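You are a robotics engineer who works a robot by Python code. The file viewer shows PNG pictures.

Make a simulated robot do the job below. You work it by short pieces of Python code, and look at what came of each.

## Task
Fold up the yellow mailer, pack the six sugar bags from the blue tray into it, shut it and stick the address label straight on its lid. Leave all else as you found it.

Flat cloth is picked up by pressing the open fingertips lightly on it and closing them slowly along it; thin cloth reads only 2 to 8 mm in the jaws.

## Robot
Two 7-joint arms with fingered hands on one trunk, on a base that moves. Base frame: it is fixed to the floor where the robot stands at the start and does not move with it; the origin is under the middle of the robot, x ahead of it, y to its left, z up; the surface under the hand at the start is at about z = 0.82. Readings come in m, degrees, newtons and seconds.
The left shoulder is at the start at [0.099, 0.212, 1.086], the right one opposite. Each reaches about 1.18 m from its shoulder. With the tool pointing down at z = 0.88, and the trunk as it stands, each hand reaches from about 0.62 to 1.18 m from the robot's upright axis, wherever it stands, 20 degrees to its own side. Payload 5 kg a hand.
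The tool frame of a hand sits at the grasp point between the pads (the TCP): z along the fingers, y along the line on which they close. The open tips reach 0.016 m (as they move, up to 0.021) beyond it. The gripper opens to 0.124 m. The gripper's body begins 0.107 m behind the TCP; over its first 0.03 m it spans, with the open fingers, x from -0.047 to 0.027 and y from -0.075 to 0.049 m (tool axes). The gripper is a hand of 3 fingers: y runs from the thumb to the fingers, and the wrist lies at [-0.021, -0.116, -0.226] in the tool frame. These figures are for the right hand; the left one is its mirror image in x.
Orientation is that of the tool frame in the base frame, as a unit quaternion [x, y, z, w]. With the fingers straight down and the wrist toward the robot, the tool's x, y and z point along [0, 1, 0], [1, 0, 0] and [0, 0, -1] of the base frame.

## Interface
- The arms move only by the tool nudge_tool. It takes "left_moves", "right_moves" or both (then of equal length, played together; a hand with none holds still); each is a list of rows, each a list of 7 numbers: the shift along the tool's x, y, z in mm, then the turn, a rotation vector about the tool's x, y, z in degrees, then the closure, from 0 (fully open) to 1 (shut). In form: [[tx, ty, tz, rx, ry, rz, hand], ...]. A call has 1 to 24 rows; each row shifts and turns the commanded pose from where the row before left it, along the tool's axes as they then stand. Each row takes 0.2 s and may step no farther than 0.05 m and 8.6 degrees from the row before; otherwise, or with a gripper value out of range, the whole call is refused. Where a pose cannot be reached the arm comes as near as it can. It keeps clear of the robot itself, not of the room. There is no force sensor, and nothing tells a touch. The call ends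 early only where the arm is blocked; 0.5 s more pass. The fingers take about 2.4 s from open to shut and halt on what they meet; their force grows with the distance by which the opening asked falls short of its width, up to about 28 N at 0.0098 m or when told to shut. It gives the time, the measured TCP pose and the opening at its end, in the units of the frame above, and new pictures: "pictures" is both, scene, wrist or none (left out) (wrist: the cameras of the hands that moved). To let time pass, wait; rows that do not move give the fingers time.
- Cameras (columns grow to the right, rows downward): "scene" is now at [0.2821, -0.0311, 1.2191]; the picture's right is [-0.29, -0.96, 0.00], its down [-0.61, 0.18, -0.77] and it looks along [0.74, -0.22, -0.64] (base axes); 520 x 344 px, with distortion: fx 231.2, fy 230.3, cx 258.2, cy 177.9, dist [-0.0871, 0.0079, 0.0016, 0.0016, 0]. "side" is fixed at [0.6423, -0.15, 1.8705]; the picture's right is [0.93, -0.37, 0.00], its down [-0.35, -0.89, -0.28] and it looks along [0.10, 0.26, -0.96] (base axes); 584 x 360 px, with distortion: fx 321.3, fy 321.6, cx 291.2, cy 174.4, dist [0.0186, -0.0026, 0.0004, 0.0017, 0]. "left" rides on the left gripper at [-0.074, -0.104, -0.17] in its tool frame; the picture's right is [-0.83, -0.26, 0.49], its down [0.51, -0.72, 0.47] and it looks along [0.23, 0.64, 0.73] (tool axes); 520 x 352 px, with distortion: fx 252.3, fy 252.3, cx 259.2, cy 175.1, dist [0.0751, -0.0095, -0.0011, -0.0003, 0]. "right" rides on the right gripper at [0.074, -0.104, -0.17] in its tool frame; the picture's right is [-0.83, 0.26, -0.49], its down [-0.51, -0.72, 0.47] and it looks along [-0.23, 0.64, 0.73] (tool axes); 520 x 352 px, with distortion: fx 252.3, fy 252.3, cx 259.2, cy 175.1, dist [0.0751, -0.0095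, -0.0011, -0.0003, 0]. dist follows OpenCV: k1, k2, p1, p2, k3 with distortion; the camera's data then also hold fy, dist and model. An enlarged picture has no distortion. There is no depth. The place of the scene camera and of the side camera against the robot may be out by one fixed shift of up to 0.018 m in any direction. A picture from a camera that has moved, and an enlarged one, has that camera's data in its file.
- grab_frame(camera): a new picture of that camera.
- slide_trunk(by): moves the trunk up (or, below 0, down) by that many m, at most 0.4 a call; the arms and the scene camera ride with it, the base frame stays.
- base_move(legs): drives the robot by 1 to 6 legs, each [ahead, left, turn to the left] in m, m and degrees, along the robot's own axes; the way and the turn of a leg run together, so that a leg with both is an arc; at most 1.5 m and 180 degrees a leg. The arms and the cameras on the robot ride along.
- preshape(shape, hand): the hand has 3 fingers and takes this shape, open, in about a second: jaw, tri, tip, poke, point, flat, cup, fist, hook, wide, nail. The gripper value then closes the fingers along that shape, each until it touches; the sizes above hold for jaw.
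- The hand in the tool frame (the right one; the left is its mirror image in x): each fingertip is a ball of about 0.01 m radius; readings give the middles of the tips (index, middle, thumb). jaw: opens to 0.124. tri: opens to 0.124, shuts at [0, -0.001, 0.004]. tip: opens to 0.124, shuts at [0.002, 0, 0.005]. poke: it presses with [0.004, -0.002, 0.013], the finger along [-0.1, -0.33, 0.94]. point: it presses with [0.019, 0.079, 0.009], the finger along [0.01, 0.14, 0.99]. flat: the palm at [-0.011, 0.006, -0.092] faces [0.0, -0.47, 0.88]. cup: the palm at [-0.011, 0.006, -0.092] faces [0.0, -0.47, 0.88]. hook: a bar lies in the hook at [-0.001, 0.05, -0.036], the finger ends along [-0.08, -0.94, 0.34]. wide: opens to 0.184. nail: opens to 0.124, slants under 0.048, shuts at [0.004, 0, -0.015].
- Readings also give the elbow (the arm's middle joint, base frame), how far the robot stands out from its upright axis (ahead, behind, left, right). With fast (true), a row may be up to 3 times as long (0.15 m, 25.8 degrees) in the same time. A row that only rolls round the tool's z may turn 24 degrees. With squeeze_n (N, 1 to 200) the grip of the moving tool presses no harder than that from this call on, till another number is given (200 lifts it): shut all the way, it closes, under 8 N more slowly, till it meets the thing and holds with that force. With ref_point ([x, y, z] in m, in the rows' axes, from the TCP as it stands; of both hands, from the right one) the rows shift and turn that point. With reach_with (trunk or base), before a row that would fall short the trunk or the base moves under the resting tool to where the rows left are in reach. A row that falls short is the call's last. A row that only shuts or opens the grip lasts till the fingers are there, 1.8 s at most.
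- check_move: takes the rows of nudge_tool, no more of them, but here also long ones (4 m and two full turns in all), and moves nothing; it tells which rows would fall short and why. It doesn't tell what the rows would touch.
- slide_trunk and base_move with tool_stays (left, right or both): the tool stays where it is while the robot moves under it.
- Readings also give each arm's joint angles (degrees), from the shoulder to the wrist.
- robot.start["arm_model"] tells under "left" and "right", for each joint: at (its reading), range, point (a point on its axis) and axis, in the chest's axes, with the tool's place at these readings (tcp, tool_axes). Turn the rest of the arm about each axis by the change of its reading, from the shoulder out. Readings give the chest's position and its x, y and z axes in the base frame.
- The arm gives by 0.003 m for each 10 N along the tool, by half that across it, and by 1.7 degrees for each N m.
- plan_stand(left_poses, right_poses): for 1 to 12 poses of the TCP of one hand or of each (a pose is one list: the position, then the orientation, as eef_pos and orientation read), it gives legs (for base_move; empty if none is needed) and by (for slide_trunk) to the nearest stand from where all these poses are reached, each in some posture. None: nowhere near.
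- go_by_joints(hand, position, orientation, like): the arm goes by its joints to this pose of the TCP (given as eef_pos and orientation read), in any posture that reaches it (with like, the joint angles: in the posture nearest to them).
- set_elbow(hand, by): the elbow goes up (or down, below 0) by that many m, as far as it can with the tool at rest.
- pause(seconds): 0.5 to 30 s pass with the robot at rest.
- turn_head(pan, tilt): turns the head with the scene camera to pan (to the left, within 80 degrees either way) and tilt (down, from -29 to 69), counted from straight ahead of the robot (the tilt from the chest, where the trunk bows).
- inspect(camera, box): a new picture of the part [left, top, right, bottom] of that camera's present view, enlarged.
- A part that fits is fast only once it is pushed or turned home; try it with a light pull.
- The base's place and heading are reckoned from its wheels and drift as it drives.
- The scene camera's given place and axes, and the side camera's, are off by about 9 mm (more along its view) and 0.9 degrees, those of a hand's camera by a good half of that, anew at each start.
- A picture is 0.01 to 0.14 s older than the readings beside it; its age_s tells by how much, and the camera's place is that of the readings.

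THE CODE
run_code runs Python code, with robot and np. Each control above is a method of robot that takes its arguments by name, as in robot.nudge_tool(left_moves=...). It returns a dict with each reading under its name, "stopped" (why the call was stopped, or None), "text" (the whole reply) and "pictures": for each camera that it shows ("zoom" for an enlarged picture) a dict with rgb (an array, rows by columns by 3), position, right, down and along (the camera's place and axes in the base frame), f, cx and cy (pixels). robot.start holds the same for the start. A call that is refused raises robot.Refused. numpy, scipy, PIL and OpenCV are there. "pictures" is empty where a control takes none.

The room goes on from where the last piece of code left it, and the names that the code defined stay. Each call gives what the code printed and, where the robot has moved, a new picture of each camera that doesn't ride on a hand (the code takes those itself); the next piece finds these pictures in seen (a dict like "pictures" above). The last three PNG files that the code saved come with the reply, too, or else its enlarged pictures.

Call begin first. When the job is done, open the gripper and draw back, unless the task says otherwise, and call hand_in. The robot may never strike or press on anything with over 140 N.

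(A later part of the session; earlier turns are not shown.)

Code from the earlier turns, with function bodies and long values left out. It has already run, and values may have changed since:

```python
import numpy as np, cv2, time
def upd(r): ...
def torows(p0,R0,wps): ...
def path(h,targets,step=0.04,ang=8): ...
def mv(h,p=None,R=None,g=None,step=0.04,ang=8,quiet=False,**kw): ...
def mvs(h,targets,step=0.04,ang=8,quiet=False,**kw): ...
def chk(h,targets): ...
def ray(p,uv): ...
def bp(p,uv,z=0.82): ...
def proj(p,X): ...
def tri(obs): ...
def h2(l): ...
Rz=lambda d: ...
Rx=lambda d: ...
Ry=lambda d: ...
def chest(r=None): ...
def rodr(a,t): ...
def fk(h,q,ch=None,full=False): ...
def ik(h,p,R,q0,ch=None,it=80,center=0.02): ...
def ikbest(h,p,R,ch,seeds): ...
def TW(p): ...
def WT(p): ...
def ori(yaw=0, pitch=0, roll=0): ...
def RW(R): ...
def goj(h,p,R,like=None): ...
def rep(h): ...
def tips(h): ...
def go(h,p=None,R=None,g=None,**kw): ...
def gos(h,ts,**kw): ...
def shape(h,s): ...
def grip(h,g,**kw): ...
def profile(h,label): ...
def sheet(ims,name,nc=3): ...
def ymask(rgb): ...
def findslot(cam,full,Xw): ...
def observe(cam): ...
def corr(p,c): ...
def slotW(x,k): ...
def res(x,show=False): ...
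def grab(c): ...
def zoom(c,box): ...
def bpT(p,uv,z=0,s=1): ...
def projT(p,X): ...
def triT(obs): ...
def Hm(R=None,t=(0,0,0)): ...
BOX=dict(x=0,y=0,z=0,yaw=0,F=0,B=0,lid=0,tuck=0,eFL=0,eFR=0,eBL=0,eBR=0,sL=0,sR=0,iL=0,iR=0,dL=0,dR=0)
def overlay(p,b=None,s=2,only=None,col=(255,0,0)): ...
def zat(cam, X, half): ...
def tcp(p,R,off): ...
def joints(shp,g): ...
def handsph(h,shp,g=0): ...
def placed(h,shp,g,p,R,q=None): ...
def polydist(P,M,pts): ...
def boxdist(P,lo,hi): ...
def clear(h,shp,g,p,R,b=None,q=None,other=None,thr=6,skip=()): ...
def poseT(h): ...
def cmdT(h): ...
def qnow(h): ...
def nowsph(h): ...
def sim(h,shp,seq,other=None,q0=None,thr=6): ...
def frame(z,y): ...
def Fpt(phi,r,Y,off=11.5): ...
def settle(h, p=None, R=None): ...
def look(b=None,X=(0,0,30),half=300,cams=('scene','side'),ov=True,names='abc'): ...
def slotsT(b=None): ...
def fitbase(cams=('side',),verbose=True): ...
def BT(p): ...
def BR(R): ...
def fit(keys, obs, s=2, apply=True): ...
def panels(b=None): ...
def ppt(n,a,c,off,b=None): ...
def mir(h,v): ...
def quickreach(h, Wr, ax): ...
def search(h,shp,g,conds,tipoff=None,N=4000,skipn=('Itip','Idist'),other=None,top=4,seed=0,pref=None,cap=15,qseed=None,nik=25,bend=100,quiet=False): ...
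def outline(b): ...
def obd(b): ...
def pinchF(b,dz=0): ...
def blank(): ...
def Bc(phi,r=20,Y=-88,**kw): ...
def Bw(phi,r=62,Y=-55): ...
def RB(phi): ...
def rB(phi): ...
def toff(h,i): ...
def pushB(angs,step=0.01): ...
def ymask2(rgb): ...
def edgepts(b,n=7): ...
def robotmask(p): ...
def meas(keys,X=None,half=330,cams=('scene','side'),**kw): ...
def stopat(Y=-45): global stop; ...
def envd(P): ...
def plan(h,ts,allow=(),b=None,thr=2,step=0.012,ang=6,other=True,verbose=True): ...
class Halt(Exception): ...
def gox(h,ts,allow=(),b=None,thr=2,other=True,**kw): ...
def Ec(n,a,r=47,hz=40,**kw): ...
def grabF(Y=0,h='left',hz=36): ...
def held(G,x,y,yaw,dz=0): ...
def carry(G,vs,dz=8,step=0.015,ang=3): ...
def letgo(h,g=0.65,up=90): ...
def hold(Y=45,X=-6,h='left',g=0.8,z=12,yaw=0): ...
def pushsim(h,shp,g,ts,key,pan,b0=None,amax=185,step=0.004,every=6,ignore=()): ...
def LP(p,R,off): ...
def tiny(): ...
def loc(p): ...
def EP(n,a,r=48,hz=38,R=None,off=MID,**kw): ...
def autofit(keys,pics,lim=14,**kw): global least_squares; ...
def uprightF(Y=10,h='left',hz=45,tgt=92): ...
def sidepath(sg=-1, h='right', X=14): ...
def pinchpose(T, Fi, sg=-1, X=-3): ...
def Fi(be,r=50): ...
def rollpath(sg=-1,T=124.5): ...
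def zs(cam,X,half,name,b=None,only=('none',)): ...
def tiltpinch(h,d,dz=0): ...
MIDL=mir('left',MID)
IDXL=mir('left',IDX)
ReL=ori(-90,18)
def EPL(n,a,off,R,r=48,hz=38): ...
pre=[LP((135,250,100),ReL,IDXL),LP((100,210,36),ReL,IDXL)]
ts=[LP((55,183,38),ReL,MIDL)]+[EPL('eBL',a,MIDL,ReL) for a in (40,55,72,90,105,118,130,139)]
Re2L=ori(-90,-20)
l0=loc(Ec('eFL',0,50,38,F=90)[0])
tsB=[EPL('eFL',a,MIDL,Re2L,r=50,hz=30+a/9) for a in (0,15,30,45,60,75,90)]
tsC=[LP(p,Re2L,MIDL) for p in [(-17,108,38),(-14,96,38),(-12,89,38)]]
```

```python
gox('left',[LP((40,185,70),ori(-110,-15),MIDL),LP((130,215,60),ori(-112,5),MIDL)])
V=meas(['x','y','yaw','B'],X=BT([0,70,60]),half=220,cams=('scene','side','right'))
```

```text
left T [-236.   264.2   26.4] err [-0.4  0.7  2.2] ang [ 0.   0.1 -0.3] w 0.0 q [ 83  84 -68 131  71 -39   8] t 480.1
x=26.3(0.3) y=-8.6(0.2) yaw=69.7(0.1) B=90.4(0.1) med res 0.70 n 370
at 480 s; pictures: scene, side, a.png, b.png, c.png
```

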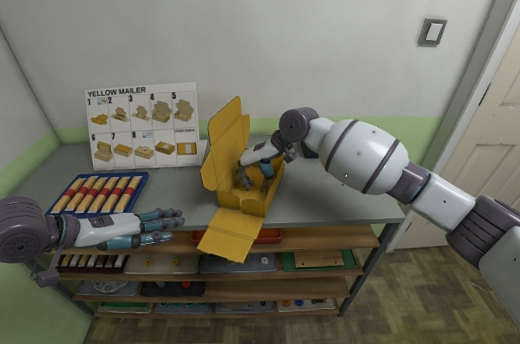

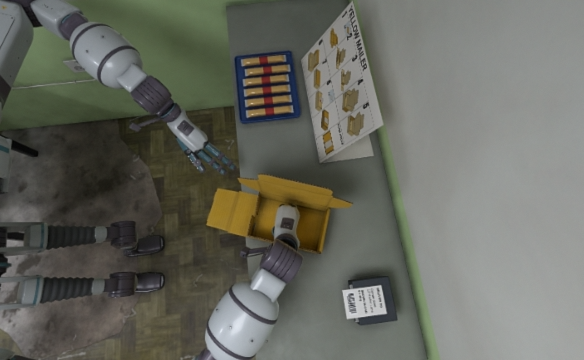

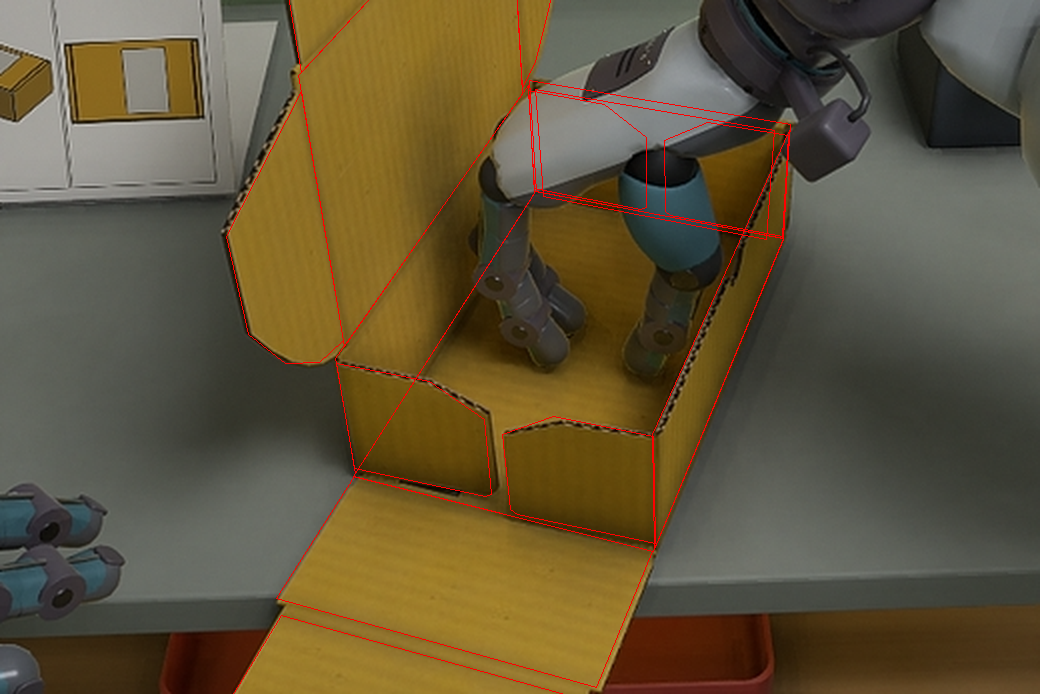

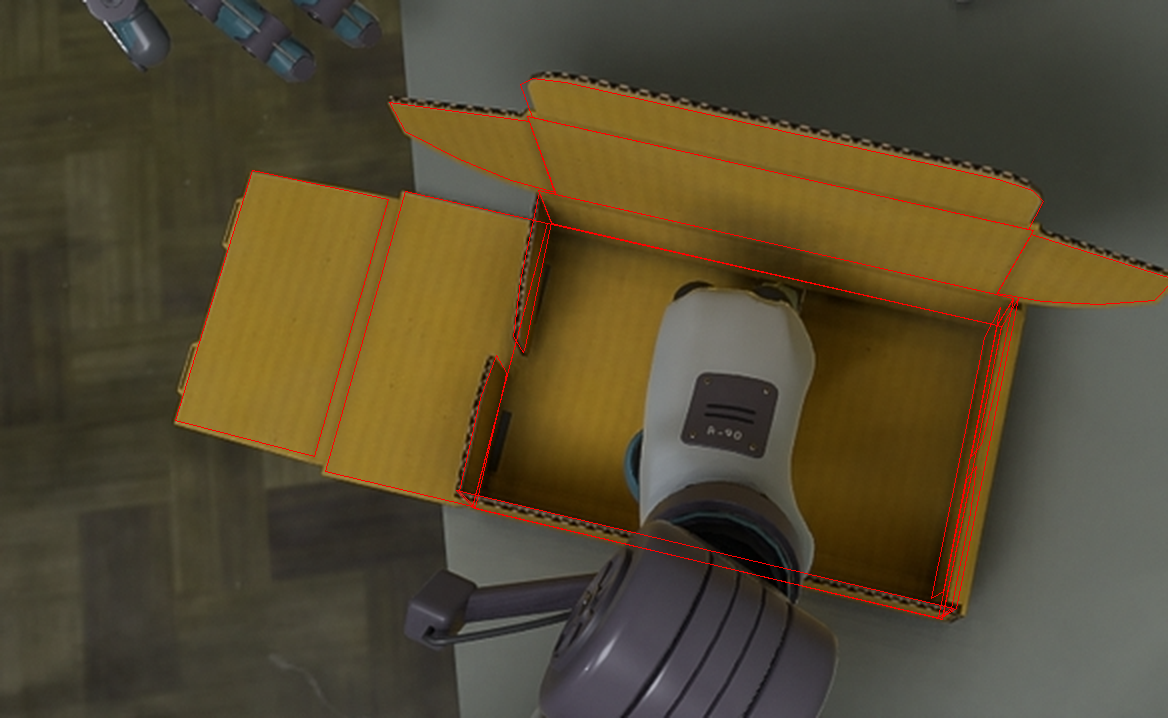

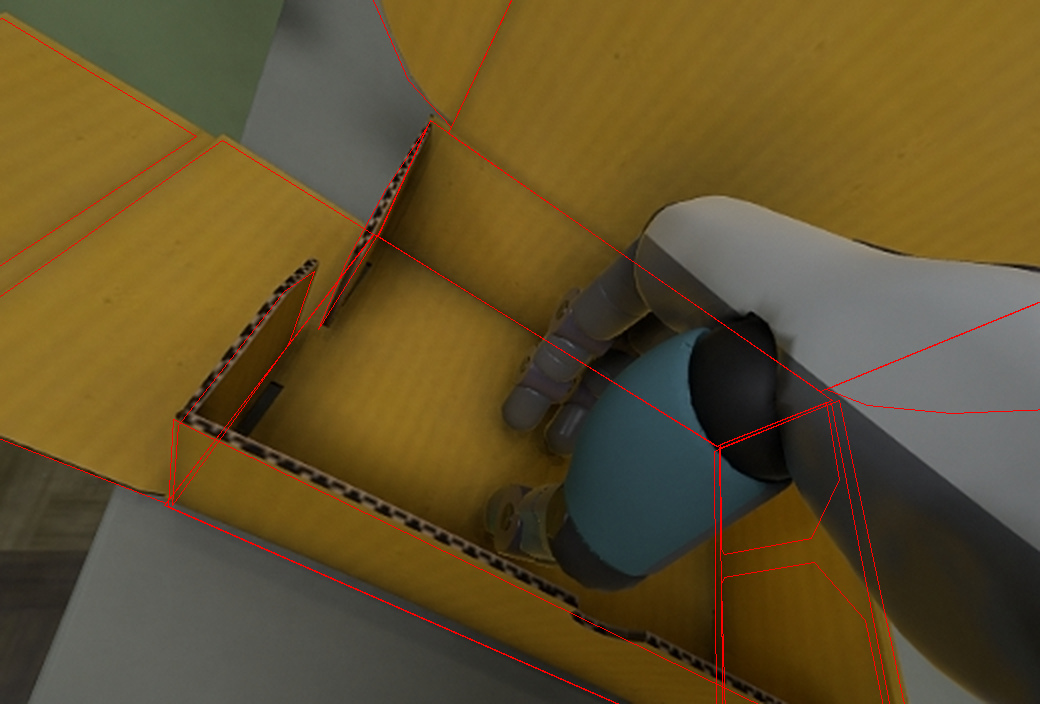

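```python
go('right',cmdT('right')[0]+[0,0,22],step=0.01,quiet=True)
Rr_=BR(ori(0,0)); gox('right',[(BT([-8,-27,32]),Rr_)],thr=0); settle('right'); gos('right',[(BT([-8,-27,10.5]),Rr_)],step=0.005)
SPL=sidepath(+1,'left')
pre=[LP((135,235,30),ori(-105,30),MIDL),LP((130,235,-35),ori(-95,46),MIDL),LP((14,215,-35),ori(-90,48),MIDL)]
print(plan('left',pre), plan('left',pre+[s[1] for s in SPL],allow=('sL','iL'))); tiny()
```

```text
right T [ 49.1 -26.8  30.5] err [ 0.2 -1.3 -1.5] ang [-0.  -0.1  0.2] w 0.0248 q [ 96  28 -63  80  82 -66 -28] t 482.5
right T [ 49.2 -25.2  18.9] err [0.3 0.3 8.4] ang [-0.  -0.3 -0.3] w 0.0247 q [ 96  28 -63  80  81 -66 -27] t 485.2
left plan: n=27 ok | near 
left plan: n=55 ok | near iL-Imid -12@31
True True
at 485 s; pictures: scene, side, t.png
```

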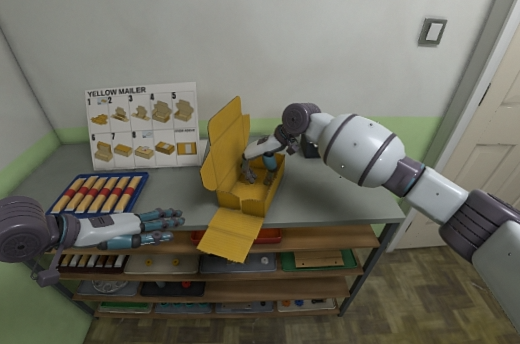

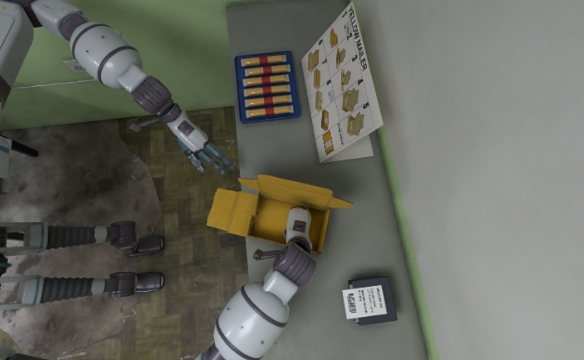

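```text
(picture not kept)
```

```python
gox('left',pre[:2]); settle('left'); gox('left',pre[2:],step=0.025)
gos('left',[s[1] for s in SPL[:5]],step=0.01)
gos('left',[s[1] for s in SPL[5:8]],step=0.008)
overlay(zat('side',BT([0,100,60]),240),{'sL':90,'iL':25}).save('c.png')
gos('left',[s[1] for s in SPL[8:]],step=0.007)
gos('left',[SPL[11][1],SPL[10][1],LP((14,100,125),ori(-90,12),MIDL),LP((10,125,145),ori(-90,8),MIDL),LP((10,140,180),ori(-98,0),MIDL)],step=0.01)
BOX.update(sL=62,iL=66,eFL=90)
V=meas(['x','y','yaw','sL','iL'],X=BT([0,80,60]),half=230,cams=('scene','side'),lim=20)
```

```text
left T [-223.7  212.6 -147.4] err [-1.9  0.1 -1.1] ang [-0.2  0.2 -0.4] w 0.0 q [ 20  62 -37 118 -86 -24 130] t 487.6
left T [-240.2   88.9 -147.2] err [ 0.7 -0.1  1.5] ang [0.3 0.3 0.1] w 0.0 q [ 24  47 -45 122 -69 -34  98] t 490.3
left T [-222.    82.8   -9.6] err [0.1 0.7 2.2] ang [ 0.1 -0.2  0.3] w 0.0 q [ 42  56 -50 139 -23 -50  69] t 493.8
left T [-176.    64.5   34.5] err [-0.5 -0.3  1.3] ang [ 0.2 -0.1  0.3] w 0.0 q [ 61  52 -53 138   7 -64  56] t 496.4
left T [-148.7   54.8   37.6] err [ 0.1 -0.2  1. ] ang [ 0.1 -0.7  0.2] w 0.0 q [ 77  43 -54 128  37 -83  47] t 498.3
left T [-223.    99.   156.4] err [1.  0.9 0.9] ang [0.3 0.1 0.1] w 0.0 q [ 85  51 -46 138  58 -90  43] t 502.5
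x=26.3(0.2) y=-8.2(0.1) yaw=69.6(0.1) sL=60.3(0.6) iL=85.8(10.7) med res 0.57 n 320
at 503 s; pictures: scene, side, c.png, a.png, b.png
```

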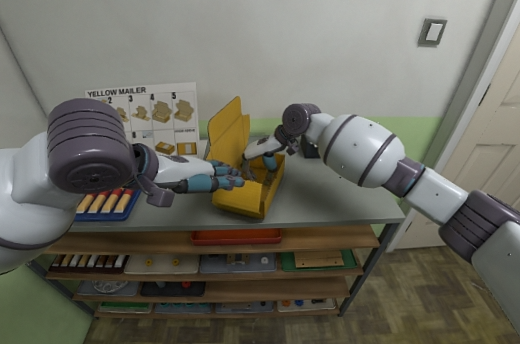

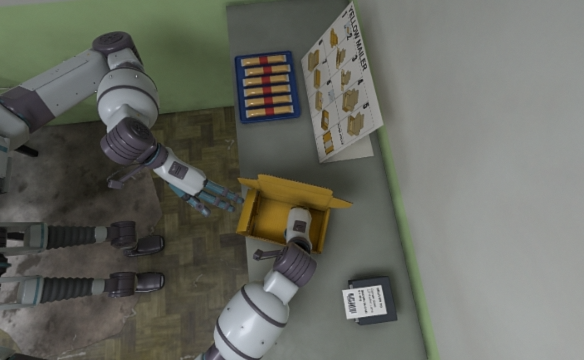

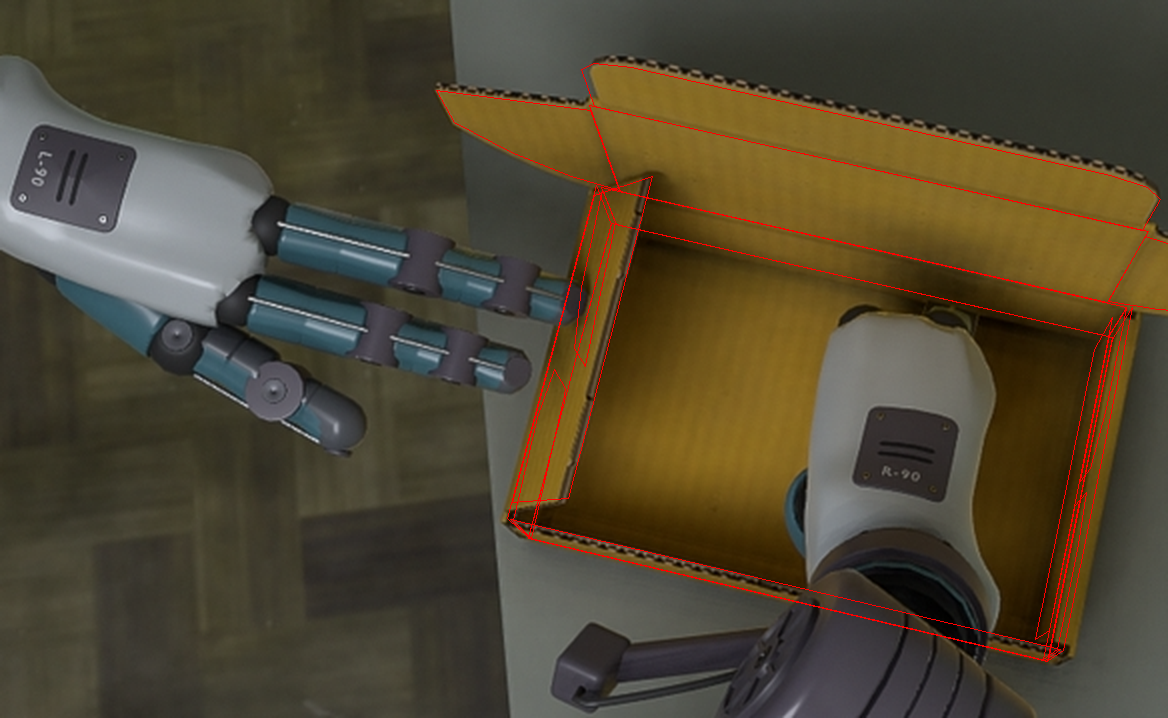

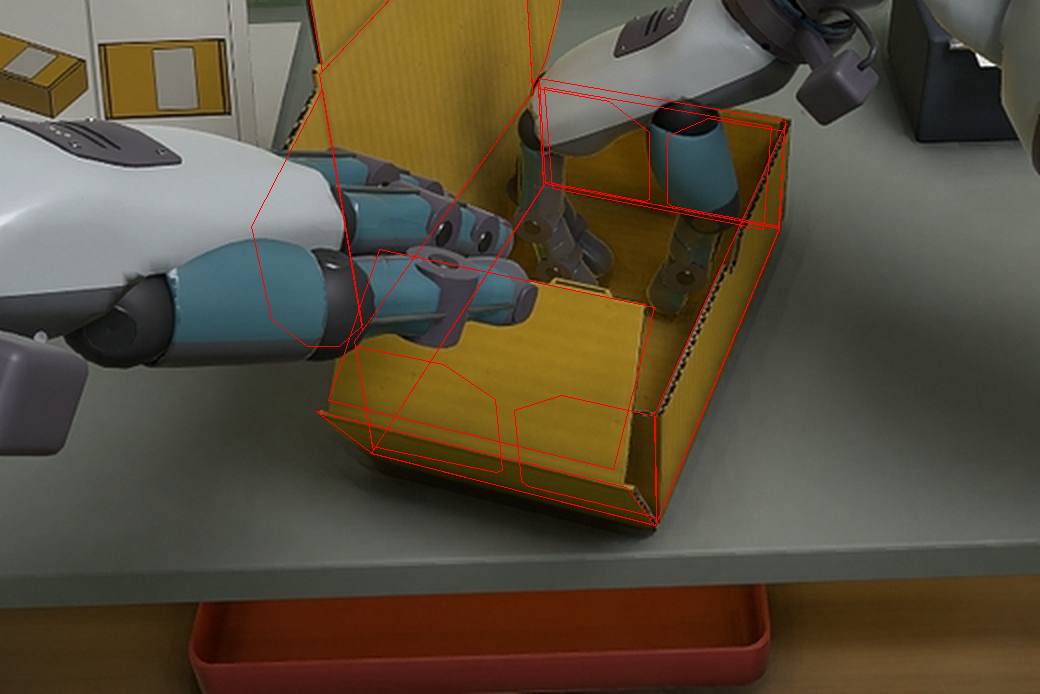

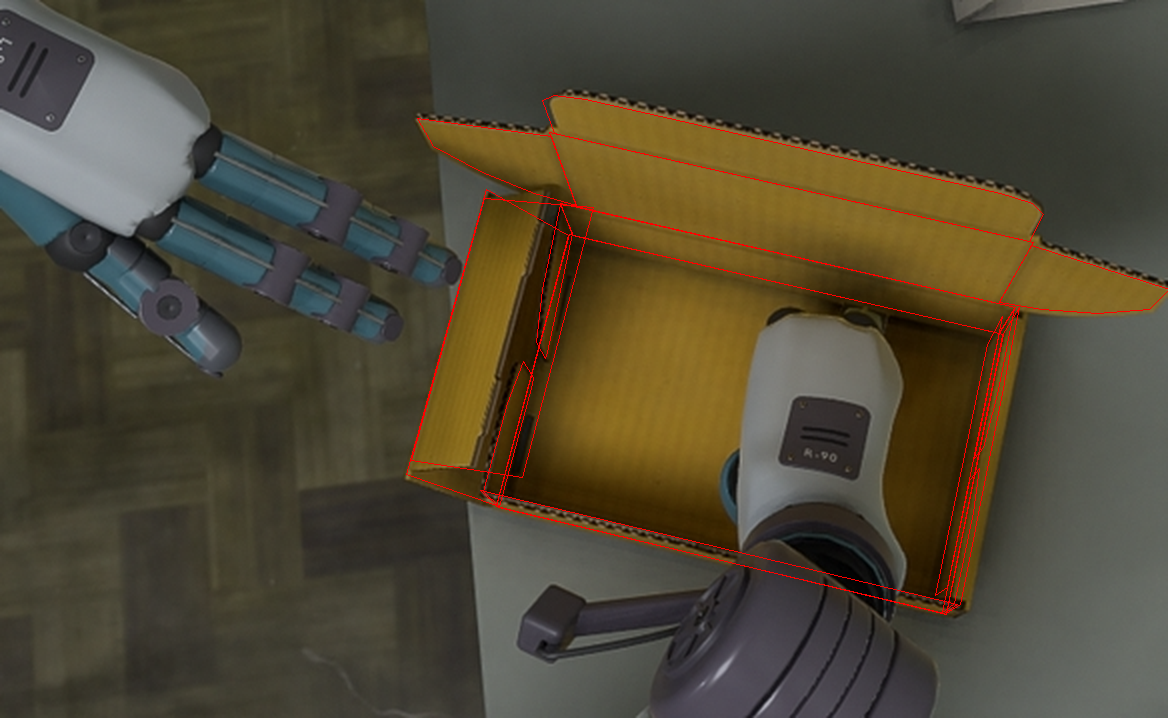

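```python
BOX.update(iL=66)
RPL=rollpath(+1)
shape('left','jaw'); grip('left',RPL[0][1][2],squeeze_n=200)
p,R,g=RPL[0][1]
gox('left',[(p+BR(Rz(0)).apply([0,15,60]),R,g)]); settle('left'); gox('left',[RPL[0][1],RPL[1][1]],step=0.02,thr=-1)
gos('left',[RPL[2][1]],step=0.006,ang=2); print(np.round([loc(t) for t in tips('left')],1).tolist())
gos('left',[t[1] for t in RPL[3:7]],step=0.005,ang=2.5); print(np.round([loc(t) for t in tips('left')],1).tolist())
gos('left',[t[1] for t in RPL[7:9]],step=0.004,ang=2.5); print(np.round([loc(t) for t in tips('left')],1).tolist())
zs('right',BT([-15,95,35]),85,'c.png')
gos('left',[pinchpose((124.5,33),(88,35),1),pinchpose((123.5,33),(98,37.5),1)],step=0.002,ang=1.5); print(np.round([loc(t) for t in tips('left')],1).tolist())
grip('left',1); rep('left'); print(np.round([loc(t) for t in tips('left')],1).tolist())
zs('right',BT([-15,95,35]),85,'a.png')
```

```text
left T [-127.6   48.   162. ] err [2.2 1.4 1.9] ang [0.3 0.2 0.3] w 0.0989 q [ 50  44 -40 138 -23 -45  62] t 506.7
left T [-95.1  30.5 100.1] err [-2.3 -2.3  0. ] ang [-0.1 -0.2 -0.3] w 0.0985 q [ 46  39 -40 129 -31 -37  66] t 509.5
left T [-68.4  21.6  94.6] err [-1.3 -1.7 -0.2] ang [ 0.1 -0.1 -0.1] w 0.0847 q [ 52  38 -42 126 -25 -39  63] t 511.2
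[[-13.1, 66.1, 134.0], [10.4, 66.4, 134.0], [-5.2, 126.8, 48.7]]
left T [-64.6  21.8  55.2] err [-2.6  0.3  0.3] ang [-0.3  0.1 -0.2] w 0.043 q [ 78  38 -54 120  30 -74  44] t 515.7
[[-11.8, 65.4, 56.9], [11.5, 62.3, 58.0], [-4.3, 125.9, 45.0]]
left T [-69.7  21.3  37.6] err [-1.8 -2.4 -0.6] ang [ 0.  -0.1 -0.1] w 0.0343 q [ 81  36 -55 116  37 -80  42] t 517.5
[[-13.8, 76.0, 33.5], [8.8, 72.4, 35.0], [-5.9, 125.3, 33.6]]
left T [-79.6  25.9  35.7] err [-0.4 -1.9 -3.5] ang [ 0.1  0.1 -0.2] w 0.0175 q [ 77  39 -54 120  30 -75  44] t 520.3
[[-13.1, 95.3, 33.7], [9.6, 94.5, 35.6], [-5.0, 123.8, 31.0]]
left T [-80.8  26.9  36.8] err [-1.6 -0.9 -2.4] ang [ 0.1  0.1 -0.2] w 0.01 q [ 77  39 -54 121  30 -75  44] t 521.1
[[-11.6, 100.1, 35.1], [10.8, 99.7, 35.5], [-3.7, 124.7, 33.2]]
at 521 s; pictures: scene, side, c.png, a.png
```

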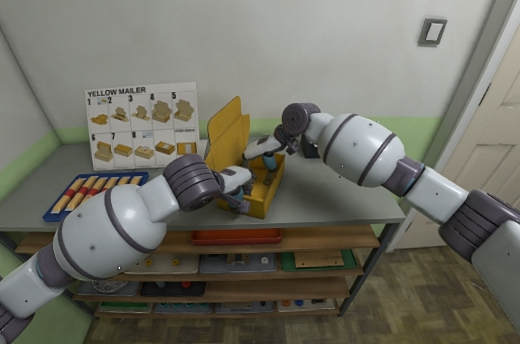

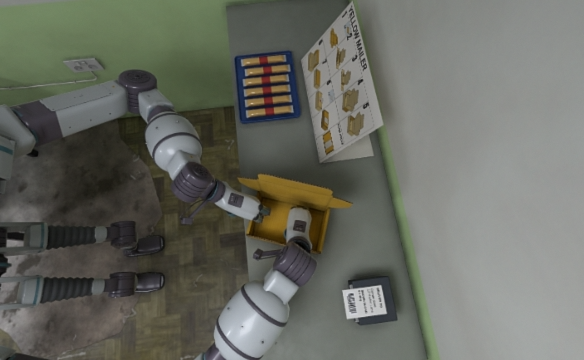

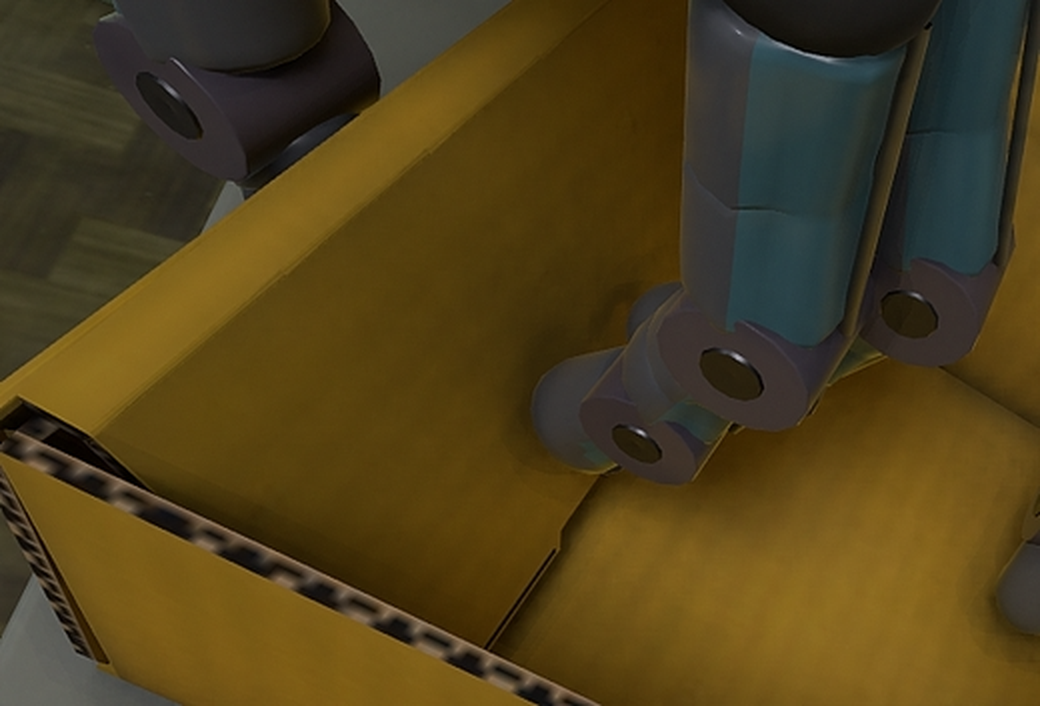

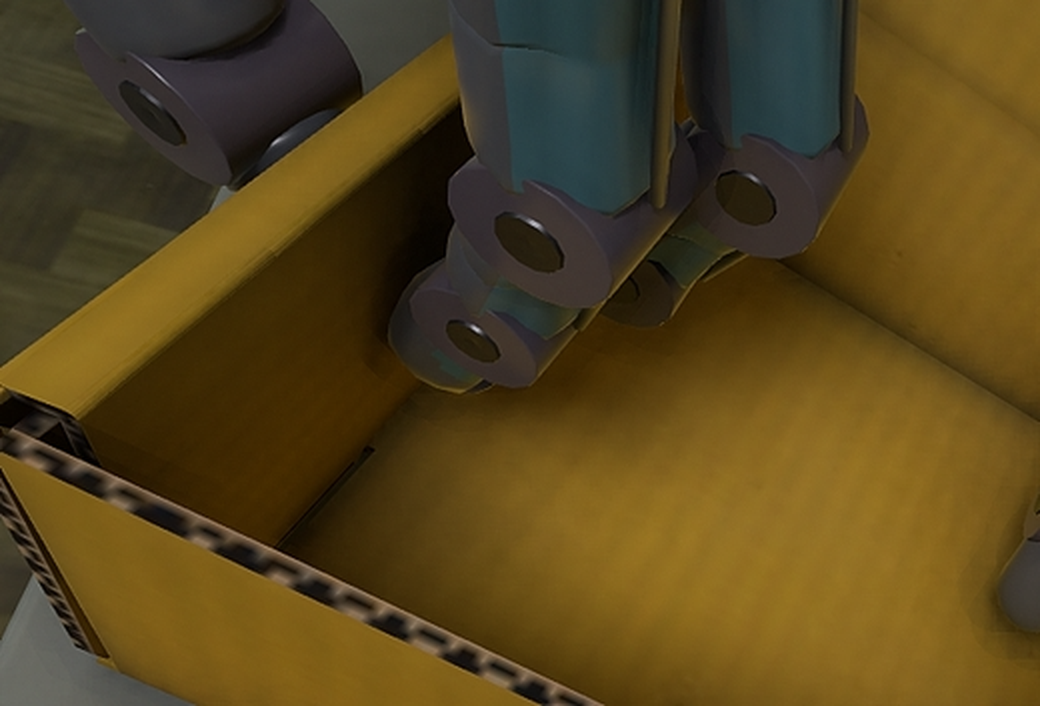

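```python
tiltpinch('left',-11,-2)
p,R=cmdT('left'); gos('left',[(p,R,0.9),(p,R,0.82),(p,R,0.7)]); upd(robot.pause(seconds=1))
BOX.update(sL=90,iL=180,eFL=90,eBL=90)
go('left',cmdT('left')[0]+[0,0,105],step=0.03,quiet=True)
zs('right',BT([-15,95,35]),85,'c.png')
gox('left',[(BT([20,200,150]),BR(ori(-95,0))),(BT([60,260,160]),ori(-45,0)),([-150,330,190],ori(-45,0))])
go('right',cmdT('right')[0]+[0,0,105],step=0.025,quiet=True)
V=meas(['x','y','yaw','B','F'],half=260)
```

```text
left T [-79.5  25.9  36.5] err [-1.2 -1.6  2.3] ang [-0.6 -0.4 -0.1] w 0.0101 q [ 82  36 -54 115  40 -83  41] t 523.2
[[-12.5, 100.2, 32.8], [10.0, 99.1, 34.4], [-4.2, 123.6, 35.1]]
left T [-80.   26.4  33.4] err [-1.8 -1.1 -0.8] ang [-0.4 -0.2 -0.2] w 0.0354 q [ 82  36 -55 115  40 -83  41] t 525.5
left T [-150.6  329.8  191.8] err [-0.6 -0.2  1.8] ang [-0.4 -0.1 -0. ] w 0.0354 q [ 76  72 -30 116  91 -73  -9] t 530.9
x=24.7(0.2) y=-7.3(0.2) yaw=69.5(0.1) B=90.4(0.1) F=89.8(1.0) med res 0.71 n 354
at 532 s; pictures: scene, side, c.png, a.png, b.png
```

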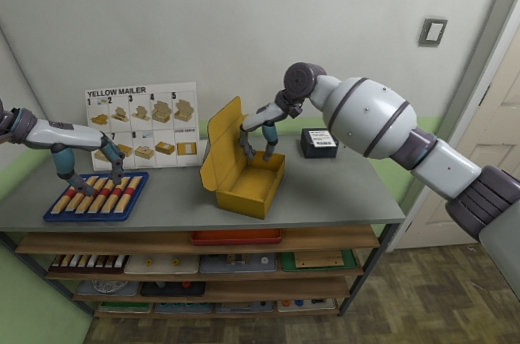

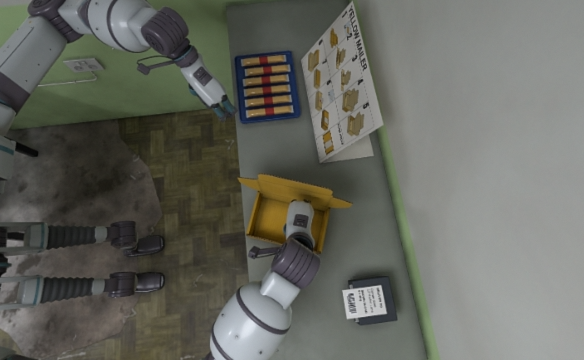

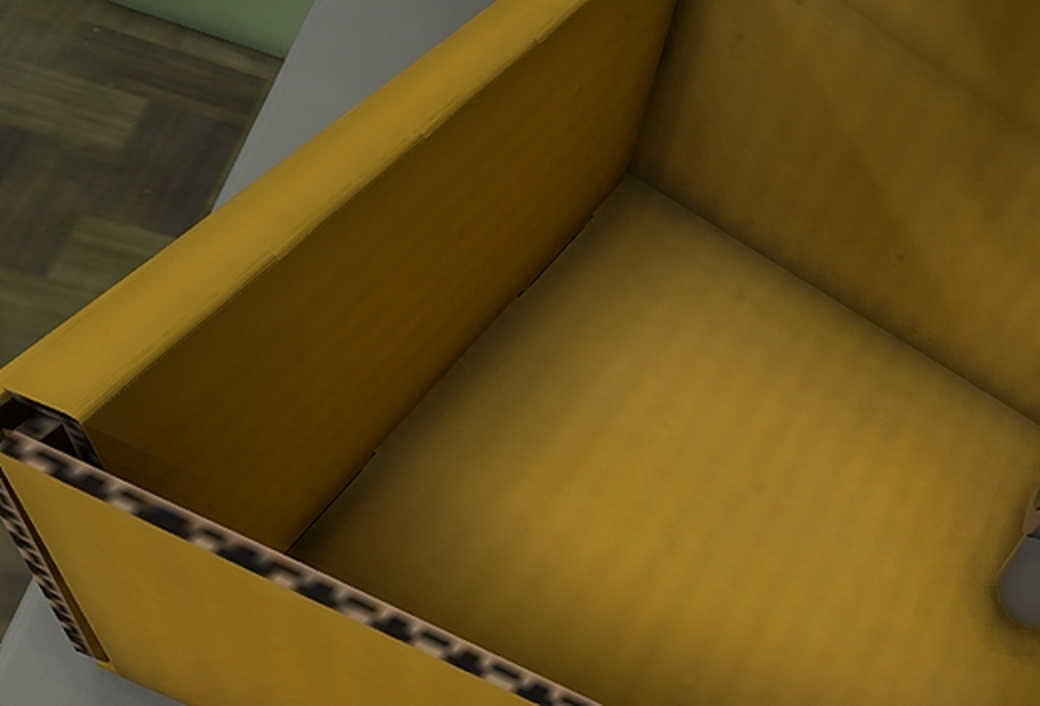

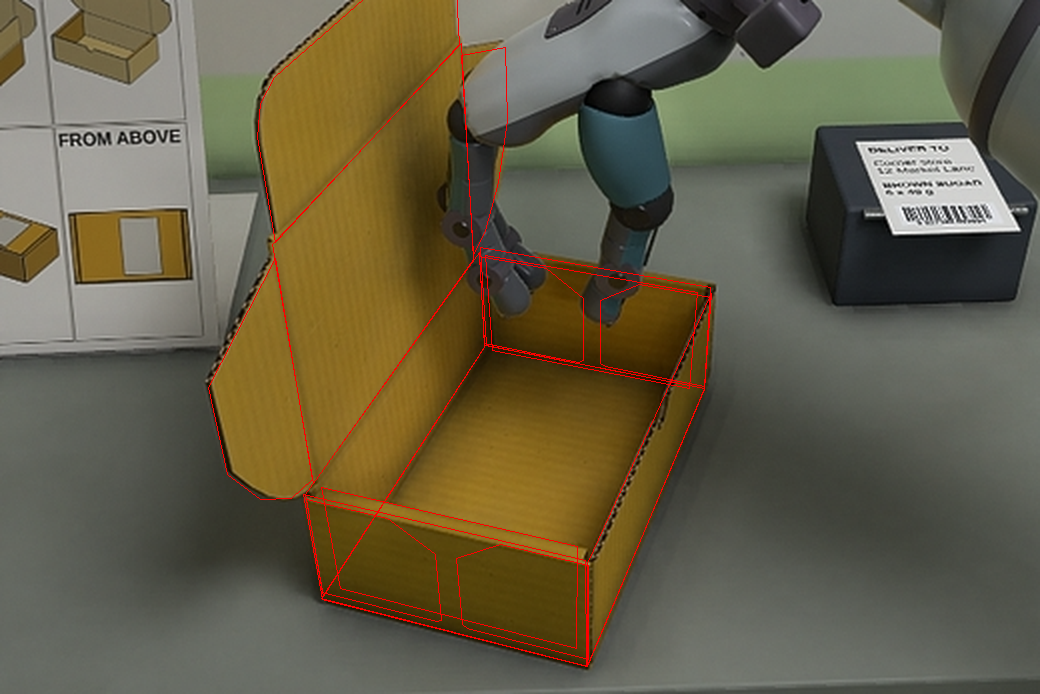

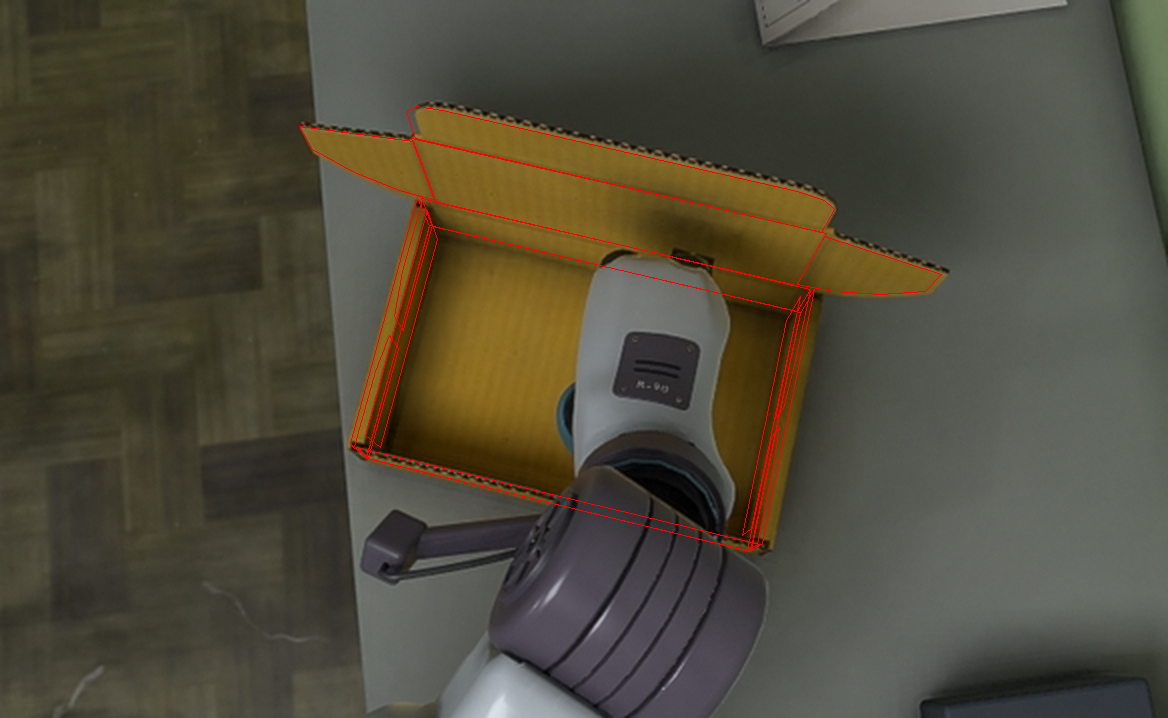

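```python
hold(Y=-20,X=-12,h='right',z=11.5)
def tuckpose(ga,lead=0,lid=0,Y=75,s=38,sg=1):
    b={'tuck':ga,'lid':lid}; M=panels(b)['tuck'][0]; p=(M@np.array([s,Y*sg,0,1]))[:3]
    M2=panels({'tuck':ga+lead,'lid':lid})['tuck'][0]; R=frame(-M2[:3,1]*sg,-M2[:3,2])
    return tcp(p,R,[0,0,4]),R
seq=[(*tuckpose(0,Y=150),0.7,{}),(*tuckpose(0),0.7,{})]+[(*tuckpose(g,l),0.97,{'tuck':g}) for g,l in [(0,0),(30,12),(60,12),(90,8),(115,0)]]
sim('left','jaw',seq,nowsph('right'))
p,R=tuckpose(0,Y=160)
print(plan('left',[(p+BR(Rz(0)).apply([0,70,0]),R,0.7),(p,R),tuckpose(0)]))
print(chk('left',[(TW(s[0]),RW(s[1])) for s in seq])); tiny()
```

```text
right T [ 38.3 -26.4 107.3] err [-1.  -0.8  0.8] ang [-0.1 -0.1 -0. ] w 0.0237 q [101  29 -62  84  83 -71 -22] t 533.3
right T [ 38.5 -24.7  26.4] err [-0.8  0.8  0.9] ang [-0.1 -0.1 -0. ] w 0.0237 q [ 96  29 -63  82  81 -66 -26] t 535.4
right T [ 38.9 -24.8  20. ] err [-0.3  0.7  8.5] ang [-0.3 -0.1 -0. ] w 0.0245 q [ 95  29 -63  81  81 -66 -26] t 536.5
[-95. 111. 243.] {} IK ok 7 [ 38   2 -19 137 -40 -63 116] []
[-25.  85. 243.] {} IK ok 17 [ 46   1 -20 127 -42 -61 120] []
[-25.  85. 243.] {'tuck': 0} IK ok 17 [ 46   1 -20 127 -42 -61 120] ['tuck-Mtip -3']
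[-32.  67. 238.] {'tuck': 30} IK ok 22 [ 42  10 -23 122 -63 -37 113] ['tuck-Itip -4']
[-37.  54. 224.] {'tuck': 60} IK ok 25 [ 43  20 -25 119 -86 -25 118] ['tuck-Itip -4']
[-38.  49. 205.] {'tuck': 90} IK ok 28 [ 56  41 -44 116 -96 -33 122] ['tuck-Itip -4']
[-37.  53. 189.] {'tuck': 115} IK ok 29 [ 69  51 -61 115 -99 -37 120] ['tuck-Mtip -3']
left plan: n=37 ok | near 
left hand would fall short: row 2, 3, 4 (row 2: joint 4 at its end (1 is at the shoulder); short by 0.006 m and 4.0 degrees; another posture of the arm reaches the last pose; with reach_with the robot looks for a place from which the rows are in reach)
left fingertips at the last pose, as now bent (base frame): [[0.686, 0.113, 1.072], [0.686, 0.113
False
every row is in reach
left fingertips at the last pose, as now bent (base frame): [[0.64, 0.045, 1.03], [0.652, 0.064, 1.04], [0.657, 0.072, 0.982]]
at 537 s; pictures: scene, side, t.png
```

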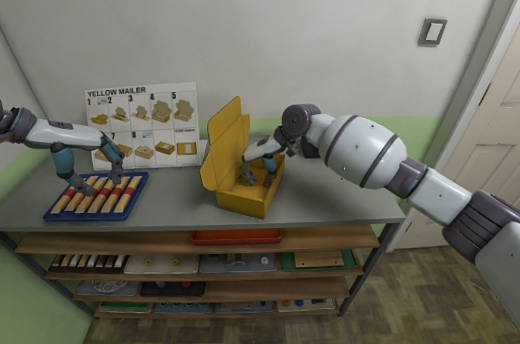

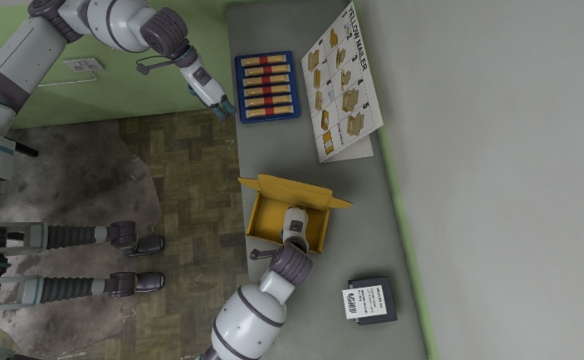

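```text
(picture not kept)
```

```python
p,R=tuckpose(0)
ts=[([-60,300,300],ori(-30,30)),(p+[0,40,85],R,0.65),(p+[0,0,80],R)]
gox('left',ts); settle('left'); gox('left',[(p,R)],step=0.02)
V=look(cams=('scene','side'),X=BT([50,60,200]),half=240)
```

```text
left T [-27.5  81.9 323.6] err [-2.4 -2.8  0.1] ang [ 0.1 -0.2  0.1] w 0.0418 q [ 57   8 -26 129 -37 -76 121] t 541.3
left T [-24.8  85.5 241.2] err [ 0.3  0.8 -2.3] ang [-0.4  0.2  0.1] w 0.0418 q [ 51  13 -29 127 -40 -71 132] t 544.7
at 545 s; pictures: scene, side, a.png, b.png
```

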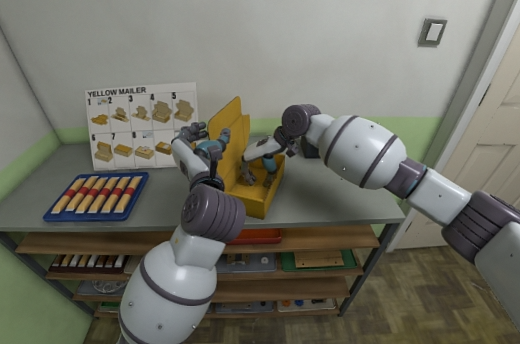

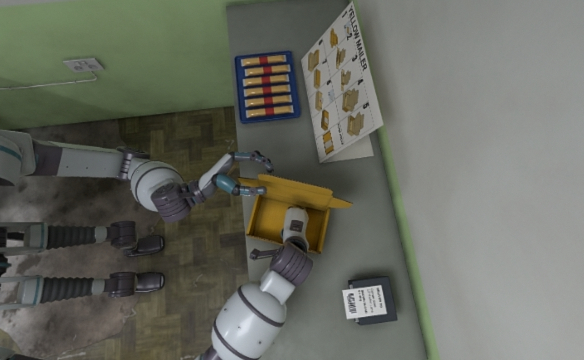

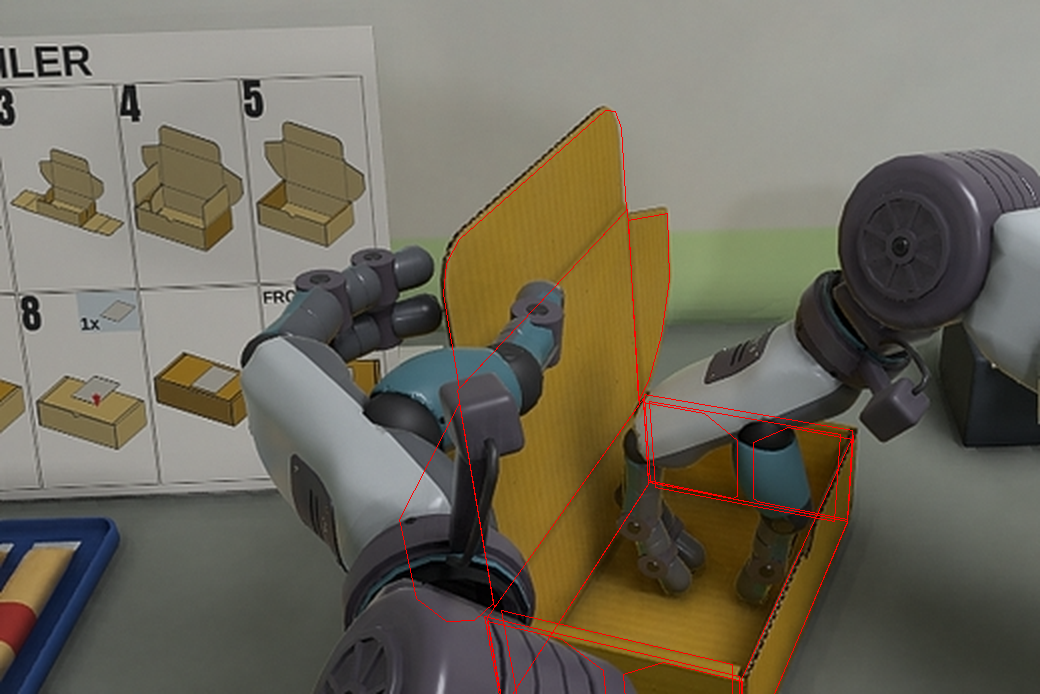

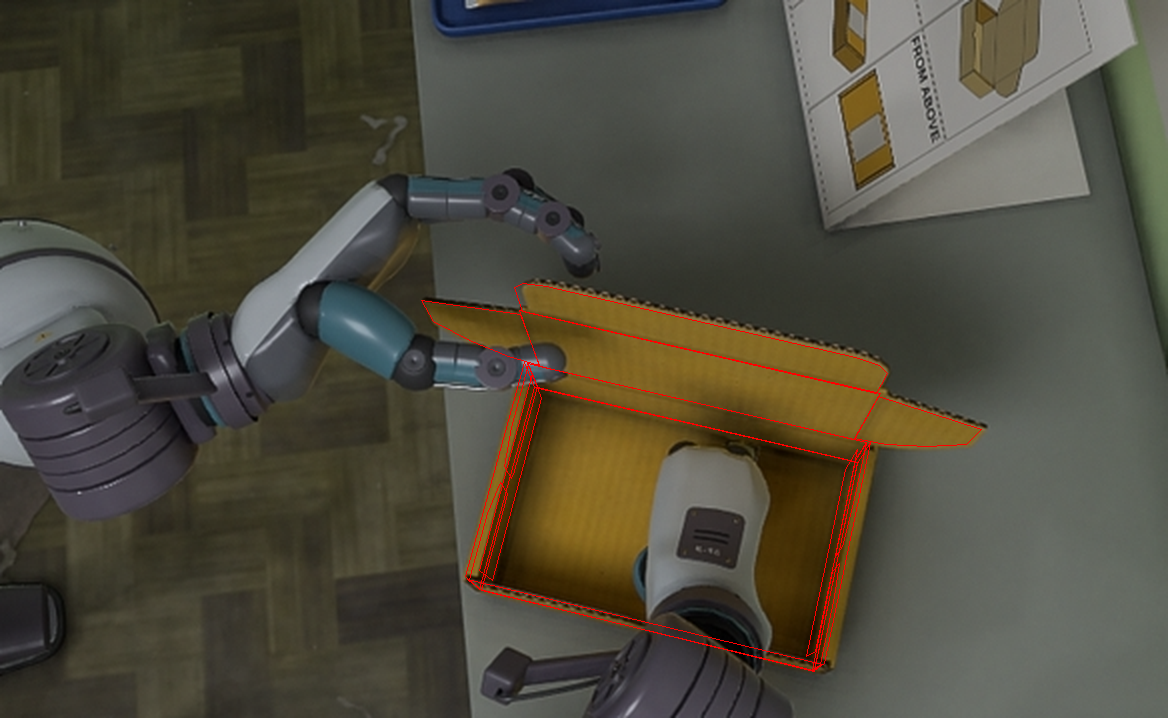

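```python
grip('left',1,squeeze_n=22); rep('left')
gos('left',[tuckpose(g,l) for g,l in [(8,6),(20,12),(35,14),(48,14),(60,12)]],step=0.005,ang=3)
BOX['tuck']=60
V=look(cams=('scene',),X=BT([50,40,170]),half=240)
```

```text
left T [-24.6  85.2 241.1] err [ 0.6  0.5 -2.4] ang [-0.4  0.2  0.1] w 0.0 q [ 51  13 -29 126 -40 -71 132] t 546.8
left T [-37.1  53.2 226.9] err [-0.4 -0.8  2.7] ang [-0.2 -0.3 -0.2] w 0.0 q [ 56  36 -45 119 -79 -46 124] t 552.9
at 553 s; pictures: scene, side, a.png
```

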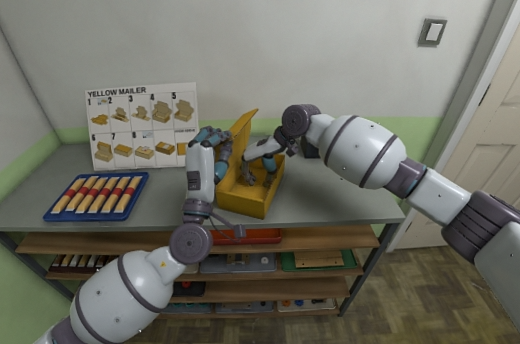

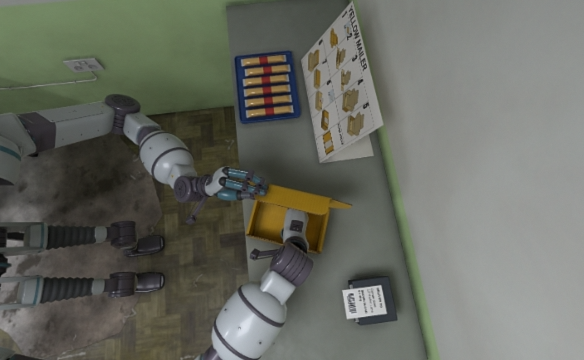

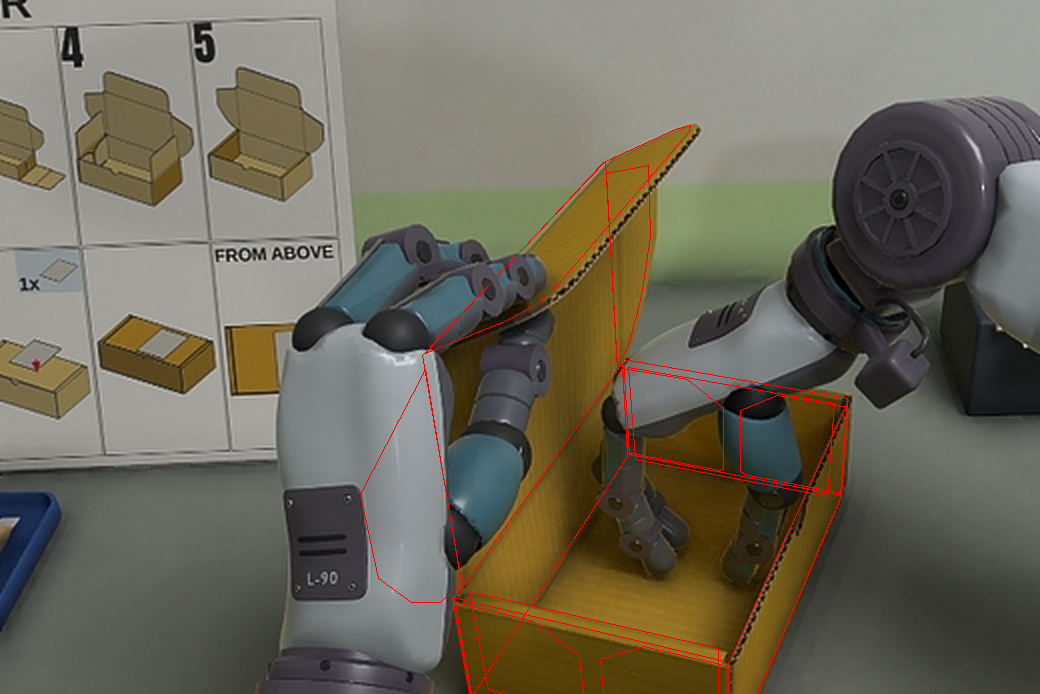

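```python
gos('left',[tuckpose(g,l) for g,l in [(75,10),(90,7),(103,4),(115,2)]],step=0.005,ang=3)
overlay(zat('scene',BT([50,40,170]),240),{'tuck':115}).save('c.png')
gos('left',[tuckpose(g,0) for g in (100,85,74)],step=0.006,ang=4)
grip('left',0.68); BOX['tuck']=74
p,R=cmdT('left'); gox('left',[(p+BR(Rz(0)).apply([0,55,0]),R)],thr=-2,step=0.02)
V=meas(['x','y','yaw','lid','tuck'],X=BT([30,20,150]),half=280)
```

```text
left T [-36.6  54.3 192.3] err [0.4 1.5 3.1] ang [-0.2 -0.3  0. ] w 0.0 q [  64   49  -53  115 -104  -31  121] t 556.7
left T [-38.7  50.9 217.3] err [-0.8  0.2  1.6] ang [-0.2  0.2 -0.2] w 0.0 q [ 55  37 -46 118 -81 -45 124] t 559.6
left T [-89.6  69.8 214.9] err [-0.2 -0.2 -0.8] ang [-0.2  0.3 -0.3] w 0.0406 q [ 50  41 -45 125 -81 -48 123] t 562.6
x=24.1(0.2) y=-6.5(0.2) yaw=69.2(0.1) lid=0.0(0.1) tuck=77.4(0.6) med res 0.79 n 380
at 563 s; pictures: scene, side, c.png, a.png, b.png
```

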